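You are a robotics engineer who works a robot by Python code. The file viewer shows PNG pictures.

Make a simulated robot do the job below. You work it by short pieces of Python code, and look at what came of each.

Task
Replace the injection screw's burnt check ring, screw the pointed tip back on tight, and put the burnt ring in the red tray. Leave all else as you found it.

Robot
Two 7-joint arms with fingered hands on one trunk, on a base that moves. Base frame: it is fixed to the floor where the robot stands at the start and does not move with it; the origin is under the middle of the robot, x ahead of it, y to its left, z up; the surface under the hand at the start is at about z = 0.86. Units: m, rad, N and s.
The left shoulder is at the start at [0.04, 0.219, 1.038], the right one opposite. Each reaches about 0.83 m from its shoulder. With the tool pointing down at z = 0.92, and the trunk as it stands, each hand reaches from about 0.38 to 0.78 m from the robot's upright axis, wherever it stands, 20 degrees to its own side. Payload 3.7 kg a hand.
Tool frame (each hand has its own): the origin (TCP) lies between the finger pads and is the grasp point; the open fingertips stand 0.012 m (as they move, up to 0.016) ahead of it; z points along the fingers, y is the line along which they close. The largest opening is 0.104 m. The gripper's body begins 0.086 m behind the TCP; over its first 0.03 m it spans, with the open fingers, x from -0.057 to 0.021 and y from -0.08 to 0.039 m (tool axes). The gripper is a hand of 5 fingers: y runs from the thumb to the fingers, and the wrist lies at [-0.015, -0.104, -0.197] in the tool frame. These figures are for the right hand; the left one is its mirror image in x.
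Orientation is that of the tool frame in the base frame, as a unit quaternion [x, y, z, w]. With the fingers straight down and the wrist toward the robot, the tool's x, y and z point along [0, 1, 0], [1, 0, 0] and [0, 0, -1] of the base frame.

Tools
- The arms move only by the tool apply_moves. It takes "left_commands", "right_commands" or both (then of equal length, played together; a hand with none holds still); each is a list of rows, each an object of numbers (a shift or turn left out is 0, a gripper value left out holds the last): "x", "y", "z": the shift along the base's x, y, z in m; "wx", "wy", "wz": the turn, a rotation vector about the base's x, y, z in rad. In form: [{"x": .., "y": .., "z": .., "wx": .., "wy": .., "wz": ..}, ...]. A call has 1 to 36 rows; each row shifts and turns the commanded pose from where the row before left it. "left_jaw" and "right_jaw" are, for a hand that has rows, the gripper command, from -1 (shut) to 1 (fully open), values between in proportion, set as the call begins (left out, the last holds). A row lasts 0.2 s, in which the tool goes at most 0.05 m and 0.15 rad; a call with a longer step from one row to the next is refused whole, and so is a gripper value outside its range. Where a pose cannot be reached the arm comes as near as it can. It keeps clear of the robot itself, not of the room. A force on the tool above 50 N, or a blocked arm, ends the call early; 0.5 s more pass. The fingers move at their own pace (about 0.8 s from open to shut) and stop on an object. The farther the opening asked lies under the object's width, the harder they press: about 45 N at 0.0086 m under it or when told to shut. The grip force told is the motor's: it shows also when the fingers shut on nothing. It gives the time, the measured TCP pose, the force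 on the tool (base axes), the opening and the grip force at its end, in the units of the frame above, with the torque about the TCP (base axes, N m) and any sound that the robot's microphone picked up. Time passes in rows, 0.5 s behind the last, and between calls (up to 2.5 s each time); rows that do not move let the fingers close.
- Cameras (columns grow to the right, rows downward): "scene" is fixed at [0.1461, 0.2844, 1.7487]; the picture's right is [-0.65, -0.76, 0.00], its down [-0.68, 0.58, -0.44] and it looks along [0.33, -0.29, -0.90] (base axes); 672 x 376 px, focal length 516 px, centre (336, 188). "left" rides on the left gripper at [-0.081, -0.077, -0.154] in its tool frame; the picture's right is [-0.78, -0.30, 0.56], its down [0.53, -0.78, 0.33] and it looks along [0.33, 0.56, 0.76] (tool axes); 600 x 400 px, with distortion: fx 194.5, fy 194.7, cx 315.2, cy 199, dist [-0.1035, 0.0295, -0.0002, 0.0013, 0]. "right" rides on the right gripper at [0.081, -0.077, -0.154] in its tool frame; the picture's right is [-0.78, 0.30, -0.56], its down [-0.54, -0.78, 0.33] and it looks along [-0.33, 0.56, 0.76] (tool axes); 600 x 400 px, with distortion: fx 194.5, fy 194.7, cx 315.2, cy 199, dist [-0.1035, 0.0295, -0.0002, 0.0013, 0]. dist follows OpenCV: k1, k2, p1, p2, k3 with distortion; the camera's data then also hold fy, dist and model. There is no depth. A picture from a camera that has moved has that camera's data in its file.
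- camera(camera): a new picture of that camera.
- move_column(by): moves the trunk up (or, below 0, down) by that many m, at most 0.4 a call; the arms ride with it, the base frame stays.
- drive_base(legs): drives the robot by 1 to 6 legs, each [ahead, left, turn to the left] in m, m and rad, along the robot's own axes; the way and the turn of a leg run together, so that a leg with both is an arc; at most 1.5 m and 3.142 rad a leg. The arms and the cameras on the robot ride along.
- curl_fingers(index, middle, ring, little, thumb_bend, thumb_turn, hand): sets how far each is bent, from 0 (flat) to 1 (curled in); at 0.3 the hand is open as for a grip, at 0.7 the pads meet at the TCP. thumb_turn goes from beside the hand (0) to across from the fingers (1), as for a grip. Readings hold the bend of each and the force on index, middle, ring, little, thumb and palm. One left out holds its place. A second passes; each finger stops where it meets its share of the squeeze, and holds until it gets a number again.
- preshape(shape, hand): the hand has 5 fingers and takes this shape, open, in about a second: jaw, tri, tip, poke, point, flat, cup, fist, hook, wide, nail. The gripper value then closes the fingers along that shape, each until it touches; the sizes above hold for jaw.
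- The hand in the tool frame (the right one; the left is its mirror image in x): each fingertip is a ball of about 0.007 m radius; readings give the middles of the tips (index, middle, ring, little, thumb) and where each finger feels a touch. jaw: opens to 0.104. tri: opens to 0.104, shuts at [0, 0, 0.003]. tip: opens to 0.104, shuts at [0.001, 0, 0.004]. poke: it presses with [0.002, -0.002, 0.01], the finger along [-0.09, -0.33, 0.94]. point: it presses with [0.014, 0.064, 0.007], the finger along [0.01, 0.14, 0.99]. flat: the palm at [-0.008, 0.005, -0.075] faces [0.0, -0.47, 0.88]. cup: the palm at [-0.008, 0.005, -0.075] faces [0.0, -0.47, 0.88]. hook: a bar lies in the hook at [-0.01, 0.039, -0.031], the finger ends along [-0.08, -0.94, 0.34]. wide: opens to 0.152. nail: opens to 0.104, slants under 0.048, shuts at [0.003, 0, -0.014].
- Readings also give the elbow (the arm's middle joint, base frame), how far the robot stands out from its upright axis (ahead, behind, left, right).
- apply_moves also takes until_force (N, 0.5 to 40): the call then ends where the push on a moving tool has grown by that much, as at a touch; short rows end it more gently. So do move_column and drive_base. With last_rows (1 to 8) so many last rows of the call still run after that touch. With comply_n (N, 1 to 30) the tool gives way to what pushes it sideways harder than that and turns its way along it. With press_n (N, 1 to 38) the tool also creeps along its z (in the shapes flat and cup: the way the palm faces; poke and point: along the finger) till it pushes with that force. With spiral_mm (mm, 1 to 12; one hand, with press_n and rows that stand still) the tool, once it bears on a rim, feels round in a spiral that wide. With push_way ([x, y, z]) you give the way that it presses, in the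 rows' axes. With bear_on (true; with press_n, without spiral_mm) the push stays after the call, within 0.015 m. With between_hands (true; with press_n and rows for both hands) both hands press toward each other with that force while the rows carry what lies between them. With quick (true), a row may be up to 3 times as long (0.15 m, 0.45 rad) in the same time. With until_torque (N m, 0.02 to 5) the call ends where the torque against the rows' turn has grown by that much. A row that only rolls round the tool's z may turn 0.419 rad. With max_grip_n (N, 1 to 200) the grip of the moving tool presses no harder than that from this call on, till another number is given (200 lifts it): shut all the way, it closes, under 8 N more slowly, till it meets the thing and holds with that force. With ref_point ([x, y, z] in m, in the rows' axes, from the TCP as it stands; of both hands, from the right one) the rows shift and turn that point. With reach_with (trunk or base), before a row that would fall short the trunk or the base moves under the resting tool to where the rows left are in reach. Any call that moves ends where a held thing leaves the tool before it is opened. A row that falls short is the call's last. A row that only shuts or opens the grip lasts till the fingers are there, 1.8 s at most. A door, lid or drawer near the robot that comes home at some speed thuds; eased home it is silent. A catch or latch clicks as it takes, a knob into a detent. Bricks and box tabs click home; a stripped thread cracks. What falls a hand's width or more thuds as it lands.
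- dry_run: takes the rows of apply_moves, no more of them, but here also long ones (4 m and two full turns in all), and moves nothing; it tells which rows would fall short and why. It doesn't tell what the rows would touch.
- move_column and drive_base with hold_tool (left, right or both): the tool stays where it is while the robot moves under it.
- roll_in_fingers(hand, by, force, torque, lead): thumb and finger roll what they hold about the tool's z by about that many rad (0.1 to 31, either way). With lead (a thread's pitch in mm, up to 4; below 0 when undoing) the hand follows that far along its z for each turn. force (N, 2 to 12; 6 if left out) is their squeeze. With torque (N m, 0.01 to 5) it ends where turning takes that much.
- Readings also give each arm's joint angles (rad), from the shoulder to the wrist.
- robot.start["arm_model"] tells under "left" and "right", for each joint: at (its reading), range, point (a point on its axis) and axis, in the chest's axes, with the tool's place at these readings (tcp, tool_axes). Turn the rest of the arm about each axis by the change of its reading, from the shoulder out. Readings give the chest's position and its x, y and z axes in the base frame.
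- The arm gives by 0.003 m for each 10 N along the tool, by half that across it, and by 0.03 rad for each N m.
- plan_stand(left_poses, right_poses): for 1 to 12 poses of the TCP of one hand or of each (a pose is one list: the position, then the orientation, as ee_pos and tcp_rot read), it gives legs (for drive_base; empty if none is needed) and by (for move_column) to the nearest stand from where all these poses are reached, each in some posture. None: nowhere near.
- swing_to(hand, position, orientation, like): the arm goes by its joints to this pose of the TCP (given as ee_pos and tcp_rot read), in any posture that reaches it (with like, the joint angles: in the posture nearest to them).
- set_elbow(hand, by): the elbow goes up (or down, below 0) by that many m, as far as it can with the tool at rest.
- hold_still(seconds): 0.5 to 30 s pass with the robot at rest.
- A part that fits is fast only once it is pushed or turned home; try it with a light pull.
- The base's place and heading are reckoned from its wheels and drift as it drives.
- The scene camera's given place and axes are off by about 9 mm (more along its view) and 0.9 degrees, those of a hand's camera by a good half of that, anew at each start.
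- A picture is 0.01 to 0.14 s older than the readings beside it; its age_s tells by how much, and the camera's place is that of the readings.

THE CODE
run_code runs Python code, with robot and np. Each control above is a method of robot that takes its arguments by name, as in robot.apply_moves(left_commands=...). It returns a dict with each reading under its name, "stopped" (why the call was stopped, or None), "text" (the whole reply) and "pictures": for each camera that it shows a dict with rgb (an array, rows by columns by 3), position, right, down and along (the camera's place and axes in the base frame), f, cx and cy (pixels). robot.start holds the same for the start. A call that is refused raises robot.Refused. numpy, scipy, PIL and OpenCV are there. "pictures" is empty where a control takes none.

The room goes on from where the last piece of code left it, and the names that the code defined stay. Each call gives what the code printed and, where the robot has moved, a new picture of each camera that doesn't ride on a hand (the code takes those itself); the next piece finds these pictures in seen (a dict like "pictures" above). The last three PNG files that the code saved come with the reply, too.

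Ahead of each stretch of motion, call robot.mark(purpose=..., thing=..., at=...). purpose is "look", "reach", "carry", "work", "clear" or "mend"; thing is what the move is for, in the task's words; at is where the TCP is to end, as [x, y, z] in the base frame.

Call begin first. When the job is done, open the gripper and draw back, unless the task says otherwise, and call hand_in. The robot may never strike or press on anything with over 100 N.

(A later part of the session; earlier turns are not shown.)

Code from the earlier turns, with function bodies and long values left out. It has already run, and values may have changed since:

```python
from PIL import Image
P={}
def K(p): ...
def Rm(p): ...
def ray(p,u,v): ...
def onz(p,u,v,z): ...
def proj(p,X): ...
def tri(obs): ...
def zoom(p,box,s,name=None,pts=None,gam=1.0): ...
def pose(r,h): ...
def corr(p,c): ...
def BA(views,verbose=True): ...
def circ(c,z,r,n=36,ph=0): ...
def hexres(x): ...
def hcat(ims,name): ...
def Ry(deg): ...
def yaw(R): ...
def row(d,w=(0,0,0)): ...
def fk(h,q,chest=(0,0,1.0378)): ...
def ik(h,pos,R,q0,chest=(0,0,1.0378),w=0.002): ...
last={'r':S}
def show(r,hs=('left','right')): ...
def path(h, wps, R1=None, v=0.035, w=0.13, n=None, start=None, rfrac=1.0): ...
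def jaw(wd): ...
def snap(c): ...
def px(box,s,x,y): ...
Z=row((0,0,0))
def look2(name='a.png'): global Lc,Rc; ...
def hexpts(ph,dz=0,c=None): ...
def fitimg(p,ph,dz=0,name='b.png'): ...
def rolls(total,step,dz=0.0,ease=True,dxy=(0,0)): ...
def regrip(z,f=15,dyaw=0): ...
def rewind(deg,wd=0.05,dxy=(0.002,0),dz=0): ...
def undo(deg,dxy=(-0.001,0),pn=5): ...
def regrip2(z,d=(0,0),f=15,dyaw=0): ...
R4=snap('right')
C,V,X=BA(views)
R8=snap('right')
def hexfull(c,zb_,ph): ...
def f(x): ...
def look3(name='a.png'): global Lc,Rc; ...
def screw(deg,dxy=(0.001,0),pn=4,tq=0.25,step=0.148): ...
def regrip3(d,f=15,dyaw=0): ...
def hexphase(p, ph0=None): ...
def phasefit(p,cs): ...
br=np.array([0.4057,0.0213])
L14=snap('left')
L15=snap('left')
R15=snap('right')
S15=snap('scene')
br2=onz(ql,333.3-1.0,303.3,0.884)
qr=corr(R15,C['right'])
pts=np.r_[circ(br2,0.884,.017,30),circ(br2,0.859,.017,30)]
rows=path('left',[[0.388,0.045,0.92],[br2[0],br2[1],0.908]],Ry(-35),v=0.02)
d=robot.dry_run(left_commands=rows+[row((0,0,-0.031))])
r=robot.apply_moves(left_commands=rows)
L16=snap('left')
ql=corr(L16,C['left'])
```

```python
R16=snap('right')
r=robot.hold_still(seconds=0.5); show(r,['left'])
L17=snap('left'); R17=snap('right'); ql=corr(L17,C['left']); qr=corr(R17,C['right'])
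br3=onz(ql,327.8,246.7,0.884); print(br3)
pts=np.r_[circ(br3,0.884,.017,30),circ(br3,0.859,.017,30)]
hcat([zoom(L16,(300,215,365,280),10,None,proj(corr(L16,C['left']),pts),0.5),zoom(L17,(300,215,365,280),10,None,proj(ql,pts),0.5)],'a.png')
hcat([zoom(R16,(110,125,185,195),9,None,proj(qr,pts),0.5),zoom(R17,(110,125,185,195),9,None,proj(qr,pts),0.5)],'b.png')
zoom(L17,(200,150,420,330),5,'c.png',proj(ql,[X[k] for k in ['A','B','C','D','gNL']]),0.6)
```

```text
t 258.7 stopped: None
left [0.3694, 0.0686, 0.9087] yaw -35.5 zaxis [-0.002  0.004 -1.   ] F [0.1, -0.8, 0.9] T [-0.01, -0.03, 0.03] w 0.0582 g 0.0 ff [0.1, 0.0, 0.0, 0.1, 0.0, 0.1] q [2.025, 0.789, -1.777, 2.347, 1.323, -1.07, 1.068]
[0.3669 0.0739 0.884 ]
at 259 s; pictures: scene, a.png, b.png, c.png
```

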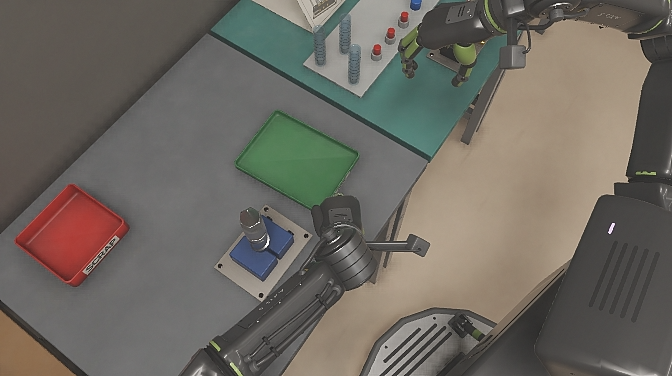

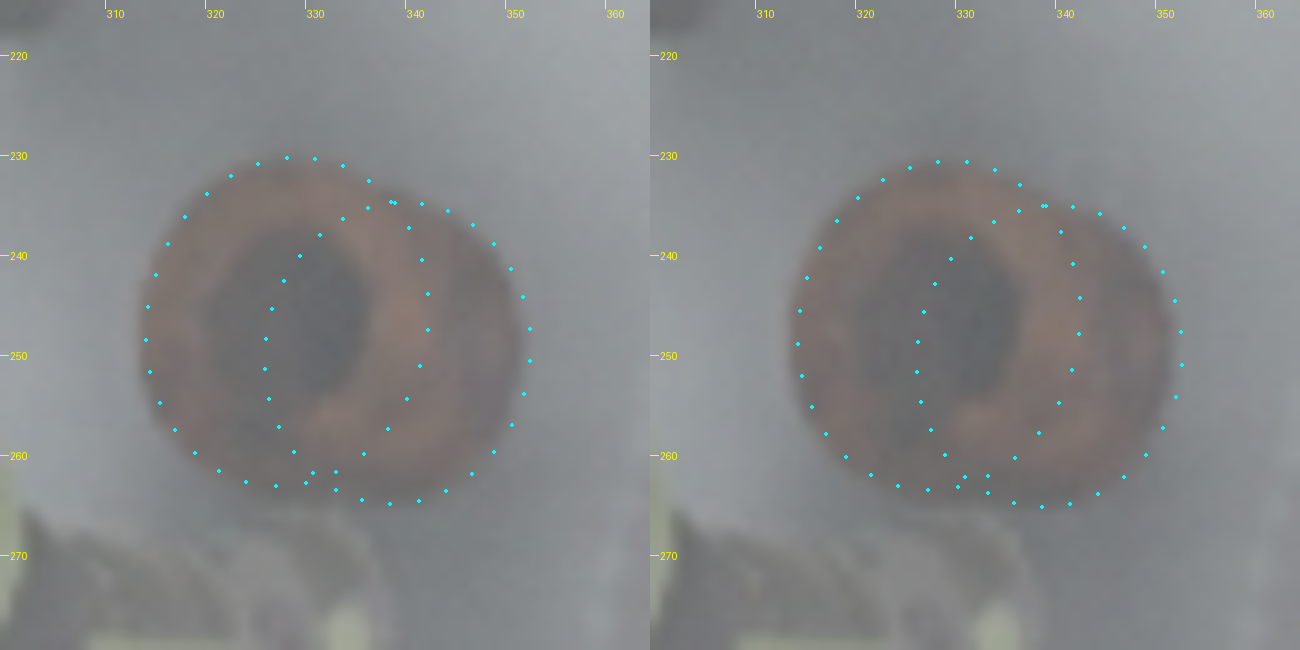

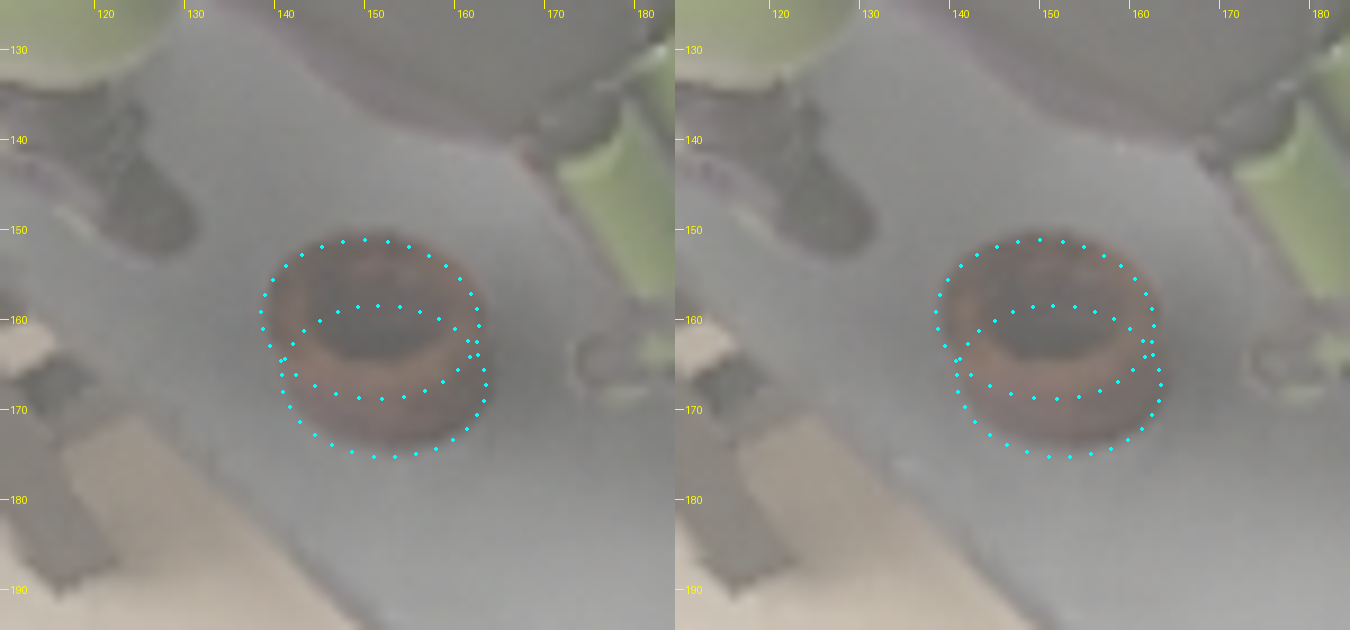

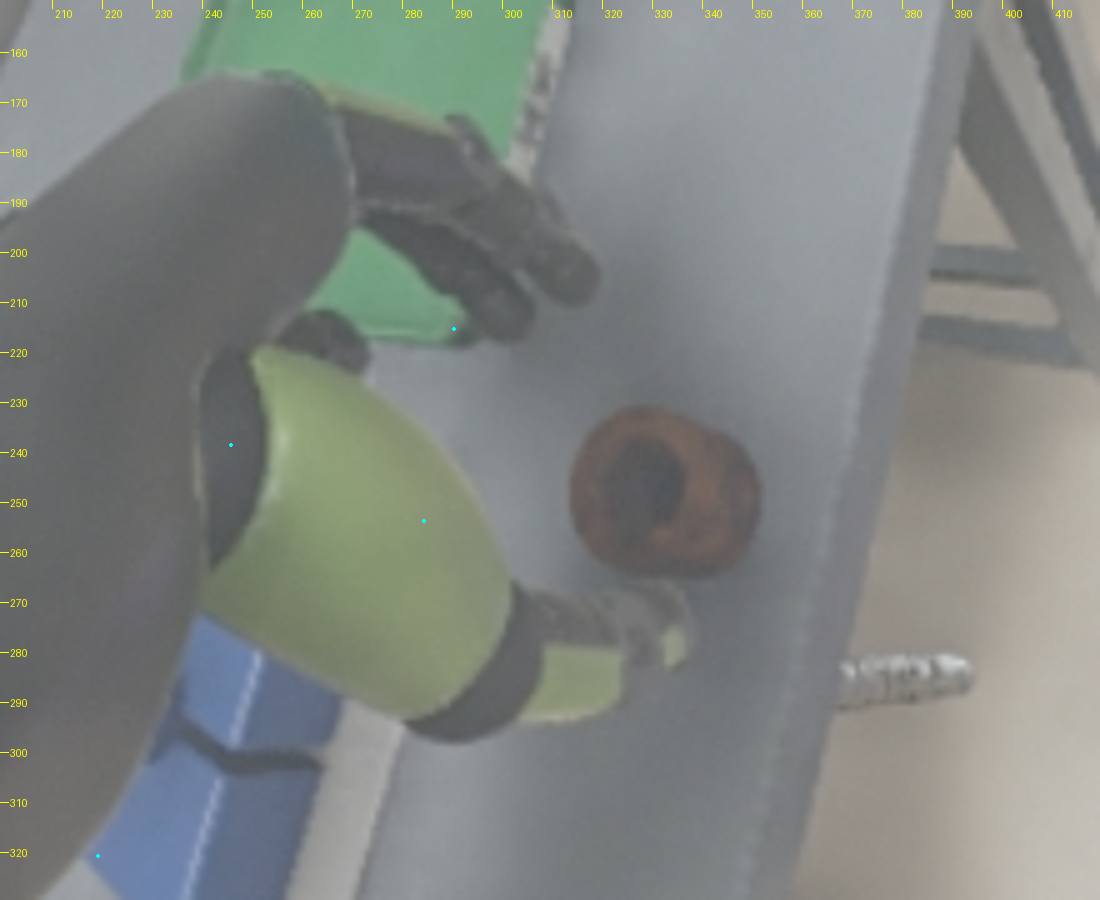

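```python
robot.mark(purpose='reach',thing='burnt check ring',at=[br3[0],br3[1],0.878])
rows=path('left',[[br3[0],br3[1],0.897],[br3[0],br3[1],0.8785]],Ry(-35),v=0.012)
r=robot.apply_moves(left_commands=rows); show(r,['left'])
L18=snap('left'); ql=corr(L18,C['left'])
zoom(L18,(280,190,370,285),8,'a.png',proj(ql,pts),0.6)
fl=onz(corr(L17,C['left']),385,285,0.0); print(fl, proj(P['right'],fl), proj(R4,fl),proj(R8,fl))
```

```text
t 260.1 stopped: None
left [0.3691, 0.0737, 0.878] yaw -34.5 zaxis [ 0.  0. -1.] F [-0.8, -0.5, 0.2] T [-0.02, -0.02, 0.03] w 0.0582 g 0.1 ff [0.0, 0.0, 0.0, 0.0, 0.0, 0.1] q [1.951, 0.803, -1.819, 2.386, 1.19, -1.061, 1.129]
  | left joints allow a turn about the tool's z of: [3.84, -2.793]
[0.4942 0.2201 0.    ] [[175.2911 231.0373]] [[207.7205 263.1684]] [[192.4581 226.2444]]
at 260 s; pictures: scene, a.png
```

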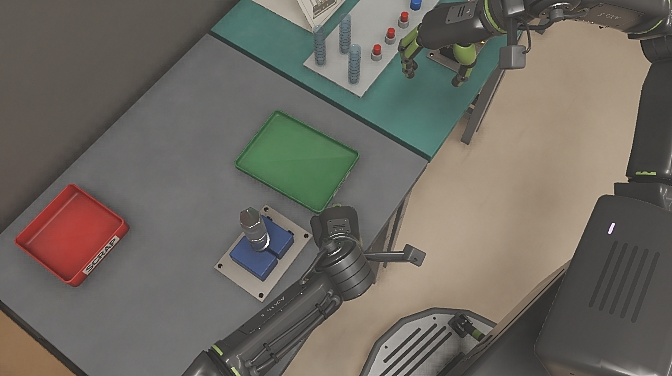

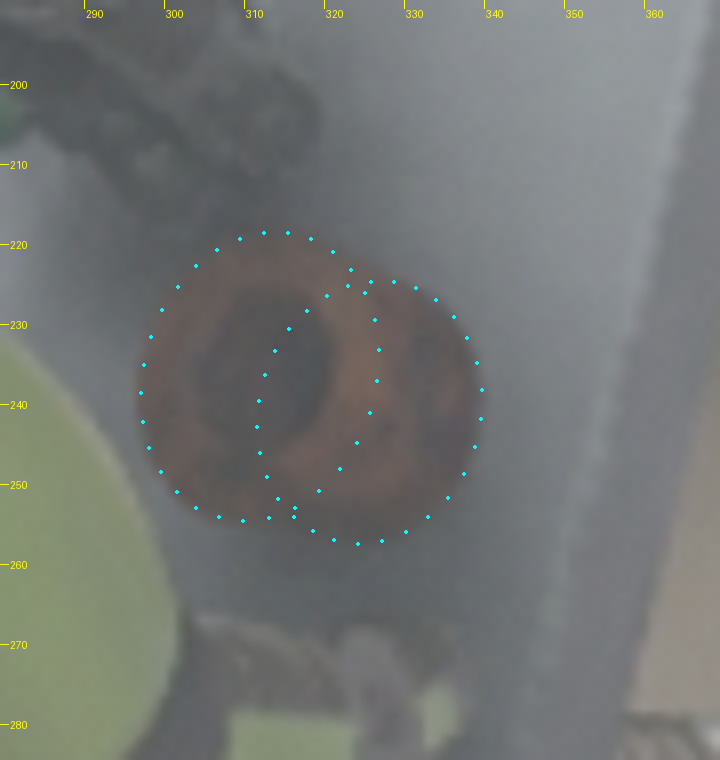

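```python
r=robot.apply_moves(left_commands=[row((-0.0015,0,0))],left_jaw=-1,max_grip_n=15); 
r=robot.apply_moves(left_commands=[Z,Z]) if r['left_grasp_force']<10 or min(r['left_finger forces'][0],r['left_finger forces'][4])<3 else r
show(r,['left']); print(r['left_fingertips'],r.get('left_touch'))
TC=np.mean([X[k] for k in ['rFL','rFR','rNL','rNR']],0); print(TC)
t,R=pose(r,'left')
rows=path('left',[t+[0,0,0.05],[0.372,0.10,1.04],[0.43,0.21,1.11],[0.57,0.345,1.06],[0.68,0.422,0.97],[TC[0]-0.003,TC[1],0.925]],Ry(14),v=0.042)
d=robot.dry_run(left_commands=rows+[row((0,0,-0.047))]); print(len(rows),d['text'])
zoom(snap('left'),(280,190,370,285),8,'a.png',None,0.6)
```

```text
t 261.6 stopped: None
left [0.3674, 0.0732, 0.8777] yaw -34.7 zaxis [-0.001  0.002 -1.   ] F [-1.0, 0.1, 0.2] T [-0.01, -0.02, 0.01] w 0.0292 g 10.4 ff [2.0, 1.6, 0.0, 0.0, 3.8, 0.1] q [1.953, 0.805, -1.817, 2.389, 1.192, -1.063, 1.133]
  | left joints allow a turn about the tool's z of: [3.84, -2.793]
[[-0.0089, 0.0198, 0.0033], [0.0088, 0.0196, 0.0037], [0.0243, -0.0073, -0.0556], [0.0352, -0.0075, -0.0622], [0.0001, -0.0242, 0.0031]] [[-0.0074, 0.0153, 0.0036], [0.0061, 0.0148, 0.0037], None, None, [-0.0008, -0.0183, 0.0034]]
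[0.6991 0.4317 0.8955]
25 every row is in reach
left fingertips at the last pose, as now bent (base frame): [[0.717, 0.429, 0.874], [0.713, 0.446, 0.874], [0.683, 0.455, 0.934], [0.679, 0.466, 0.94], [0.673, 0.427, 0.875]]
at 262 s; pictures: scene, a.png
```

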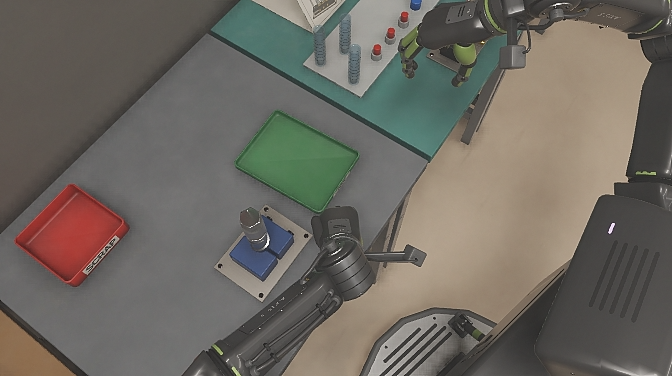

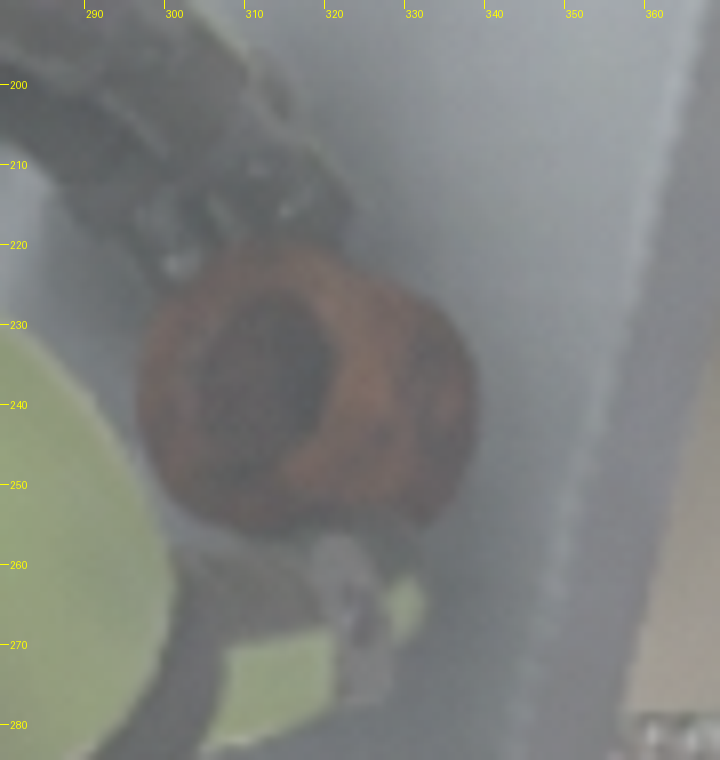

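```python
robot.mark(purpose='carry',thing='burnt check ring to the red tray',at=[TC[0]-0.003,TC[1],0.881])
r=robot.apply_moves(left_commands=[Z]+rows); show(r,['left']); print(r.get('left_touch'))
L19=snap('left'); ql=corr(L19,C['left']); t,R=pose(r,'left')
zoom(L19,(220,110,460,350),4,'a.png',proj(ql,np.r_[circ(t,0.863,.017,20),[X[k] for k in ['rFL','rFR','rNL','rNR']]]),0.7)
```

```text
t 267.9 stopped: None
left [0.6949, 0.4322, 0.9254] yaw 14.0 zaxis [ 0.002 -0.004 -1.   ] F [-1.0, -0.2, -1.6] T [-0.01, 0.0, 0.02] w 0.0253 g 15.4 ff [6.5, 8.1, 0.1, 0.1, 13.2, 0.1] q [1.796, 0.654, -1.772, 0.644, 1.578, -1.044, 0.255]
  | left joints allow a turn about the tool's z of: [0.349, -0.698]
[[-0.0058, 0.0156, 0.0048], [0.0082, 0.0148, 0.0044], None, None, [0.0, -0.0176, 0.0025]]
at 268 s; pictures: scene, a.png
```

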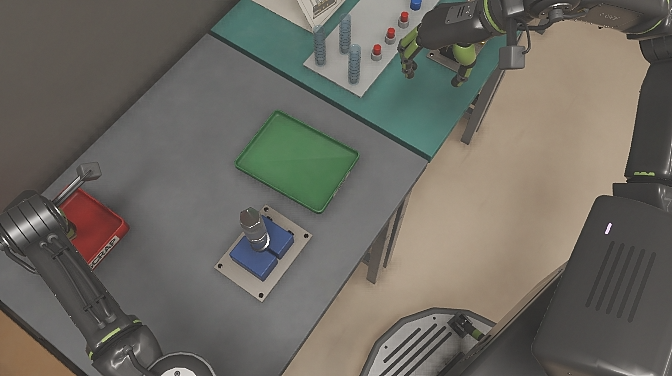

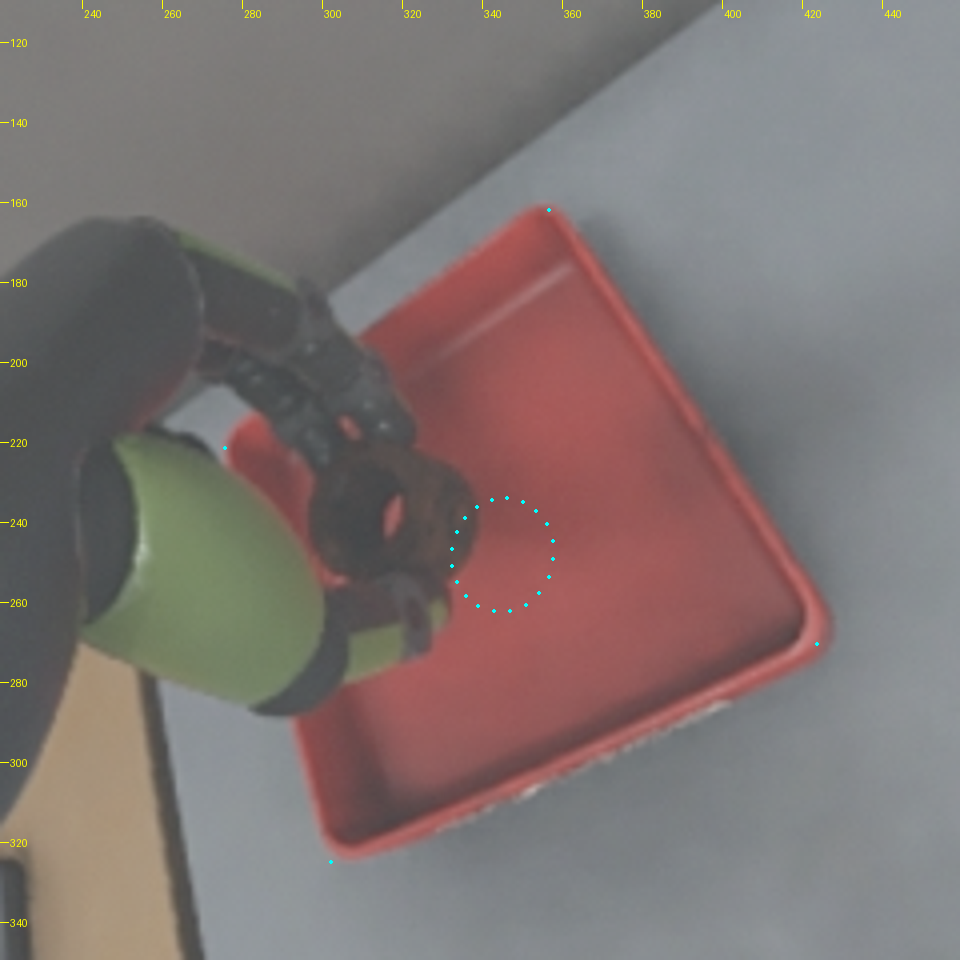

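```python
r=robot.apply_moves(left_commands=[row((0,0,-0.005))]*7+[row((0,0,-0.003))]*6,until_force=3); show(r,['left']); print(r.get('left_touch'))
zoom(snap('left'),(220,110,460,350),4,'a.png',None,0.7)
```

```text
t 270.9 stopped: stopped in row 12 (left hand): the force on the tool changed by as much as was asked; the commanded pose now lies on the row's line, as far along as the tool got
left [0.696, 0.433, 0.8819] yaw 14.0 zaxis [ 0.002 -0.004 -1.   ] F [-0.1, -0.2, -0.1] T [0.02, -0.02, -0.04] w 0.0252 g 15.2 ff [7.3, 10.4, 0.1, 0.0, 14.2, 0.0] q [1.719, 0.682, -1.761, 0.696, 1.543, -0.972, 0.3]
  | left joints allow a turn about the tool's z of: [0.349, -0.873]
  | stopped in row 12 (left hand): the force on the tool changed by as much as was asked; the commanded pose now lies on the row's line, as far along as the tool got
[[-0.0064, 0.0157, 0.0046], [0.0066, 0.0145, 0.0039], None, None, [0.0004, -0.0166, 0.0034]]
at 271 s; pictures: scene, a.png
```

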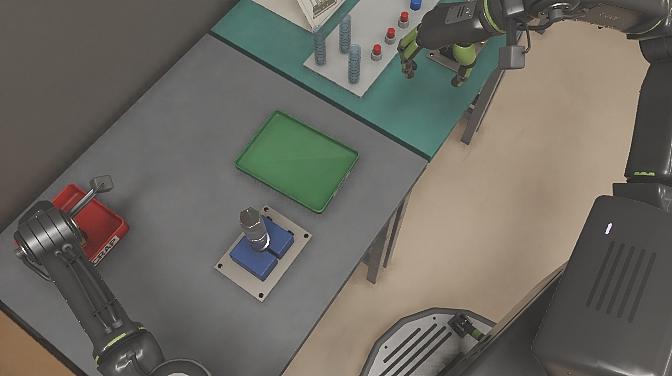

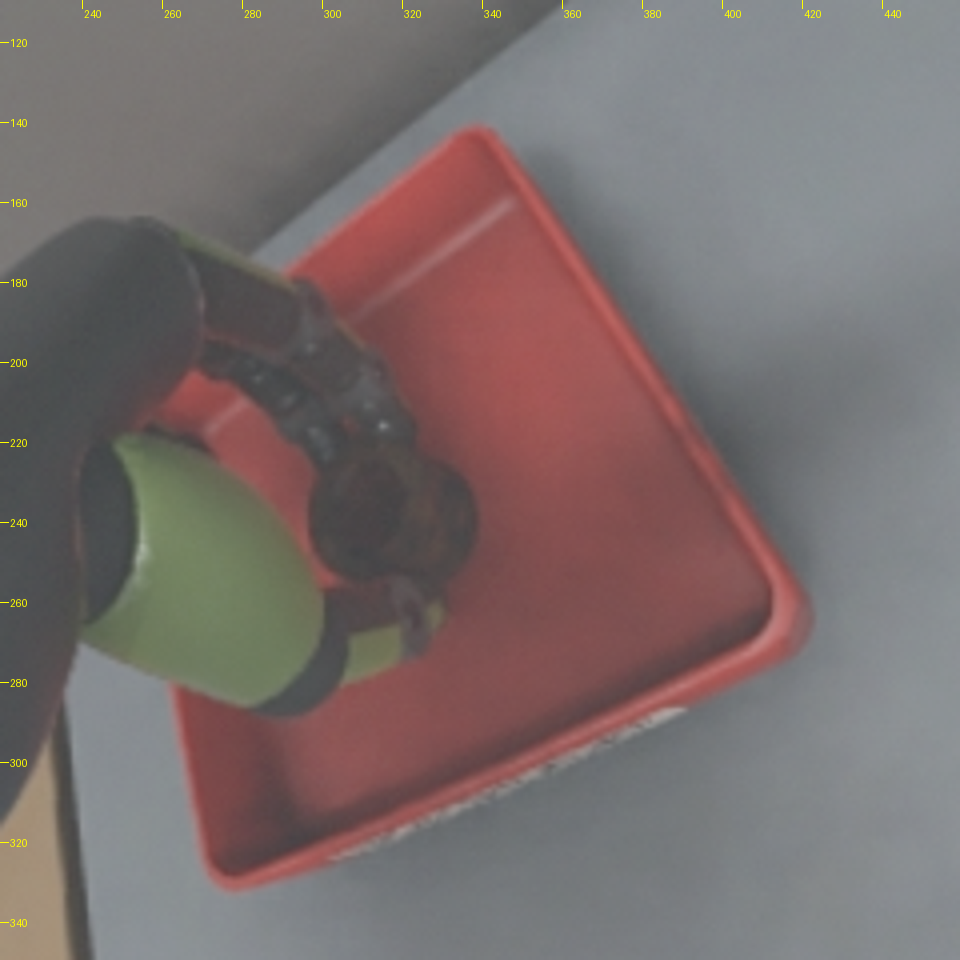

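```python
END=[0.50,0.43,1.09]
robot.mark(purpose='clear',thing='burnt check ring in the red tray',at=END)
t,R=pose(last['r'],'left')
rows=[Z,Z]+path('left',[t+[0,0,0.05],[0.65,0.432,1.0],END],Ry(-10),v=0.035)
r=robot.apply_moves(left_commands=rows,left_jaw=jaw(0.054)); show(r)
Sf=snap('scene'); Lf=snap('left'); Rf=snap('right')
hcat([zoom(P['scene'],(232,200,277,262),12,None,None,0.8),zoom(Sf,(232,200,277,262),12,None,None,0.8),zoom(Rf,(150,0,202,90),8,None,None,0.7)],'a.png')
Image.fromarray(Lf['rgb']).resize((1200,800),Image.BICUBIC).save('b.png')
Image.fromarray(Rf['rgb']).resize((1200,800),Image.BICUBIC).save('c.png')
```

```text
t 275.1 stopped: None
left [0.4997, 0.4288, 1.0897] yaw -10.0 zaxis [ 0.003  0.005 -1.   ] F [0.3, -0.4, 0.4] T [0.02, 0.01, -0.03] w 0.0538 g 0.1 ff [0.0, 0.1, 0.1, 0.0, 0.0, 0.1] q [2.19, 1.157, -1.581, 1.363, 1.665, -1.517, 0.061]
right [0.4302, -0.1597, 1.0998] yaw 30.3 zaxis [ 0.001  0.002 -1.   ] F [-0.2, -1.0, 0.8] T [0.0, -0.01, 0.0] w 0.0556 g 0.1 ff [0.0, 0.1, 0.1, 0.0, 0.0, 0.1] q [2.149, 0.881, -1.405, 1.84, -1.351, 1.473, -2.611]
  | left joints allow a turn about the tool's z of: [1.047, -2.094]
at 275 s; pictures: scene, a.png, b.png, c.png
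```

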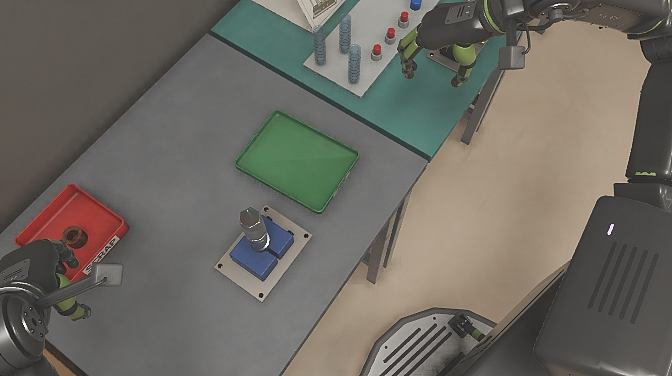

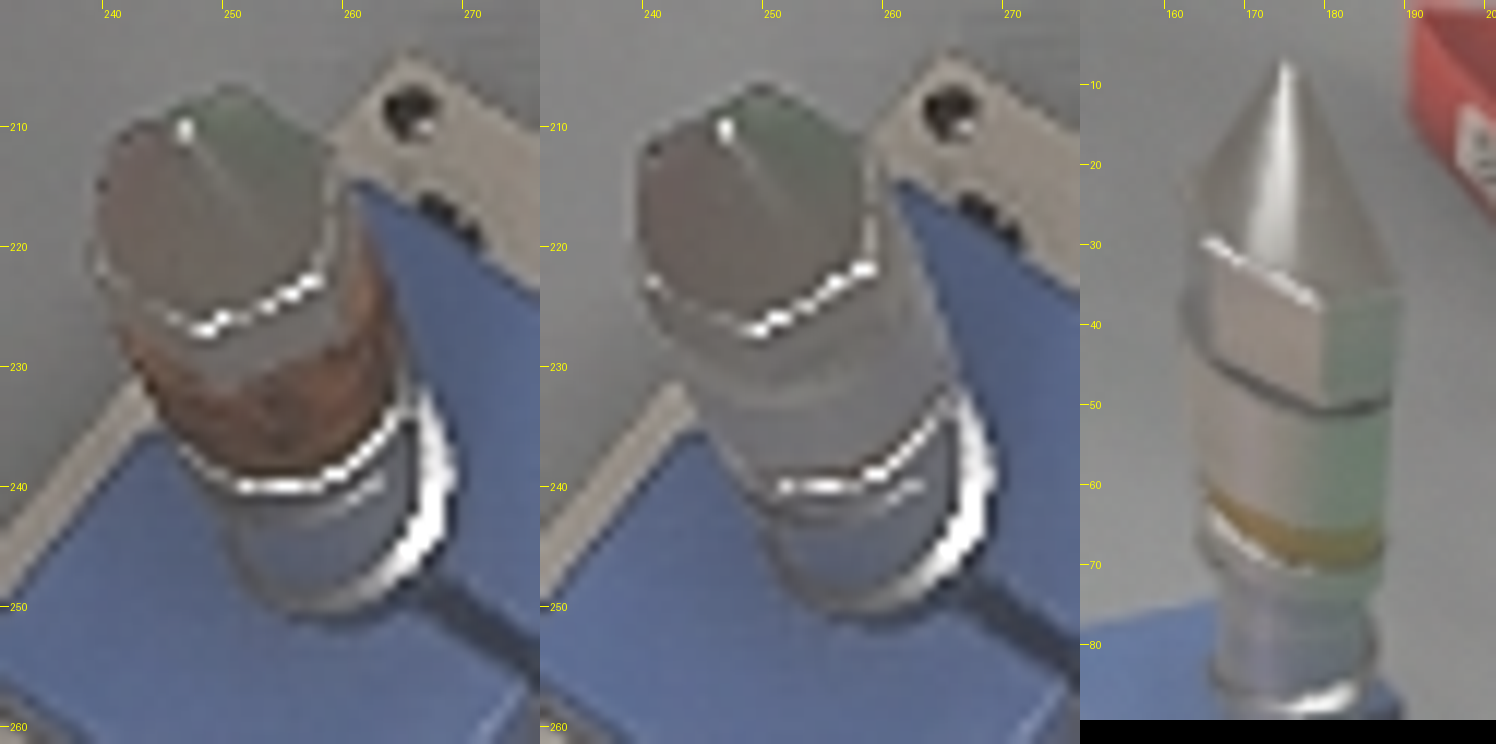

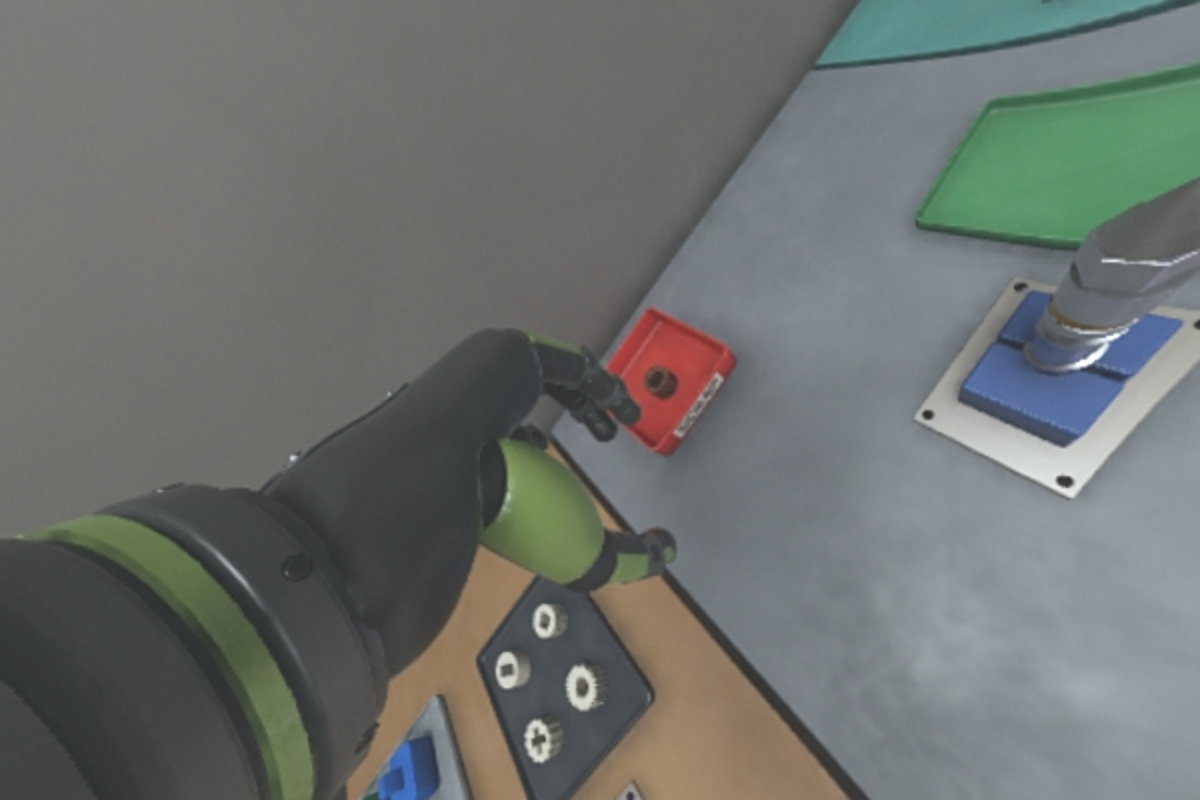

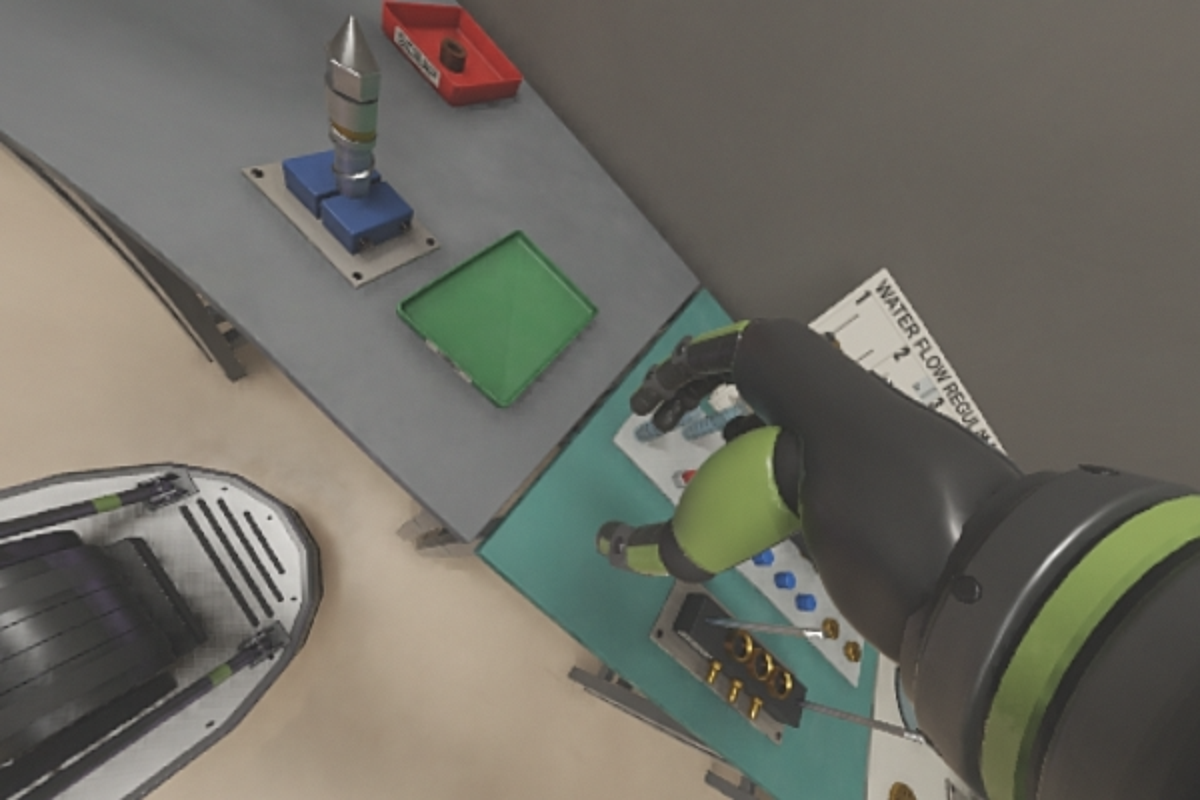

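Request:
hand_in()

```text
Handed in.
```

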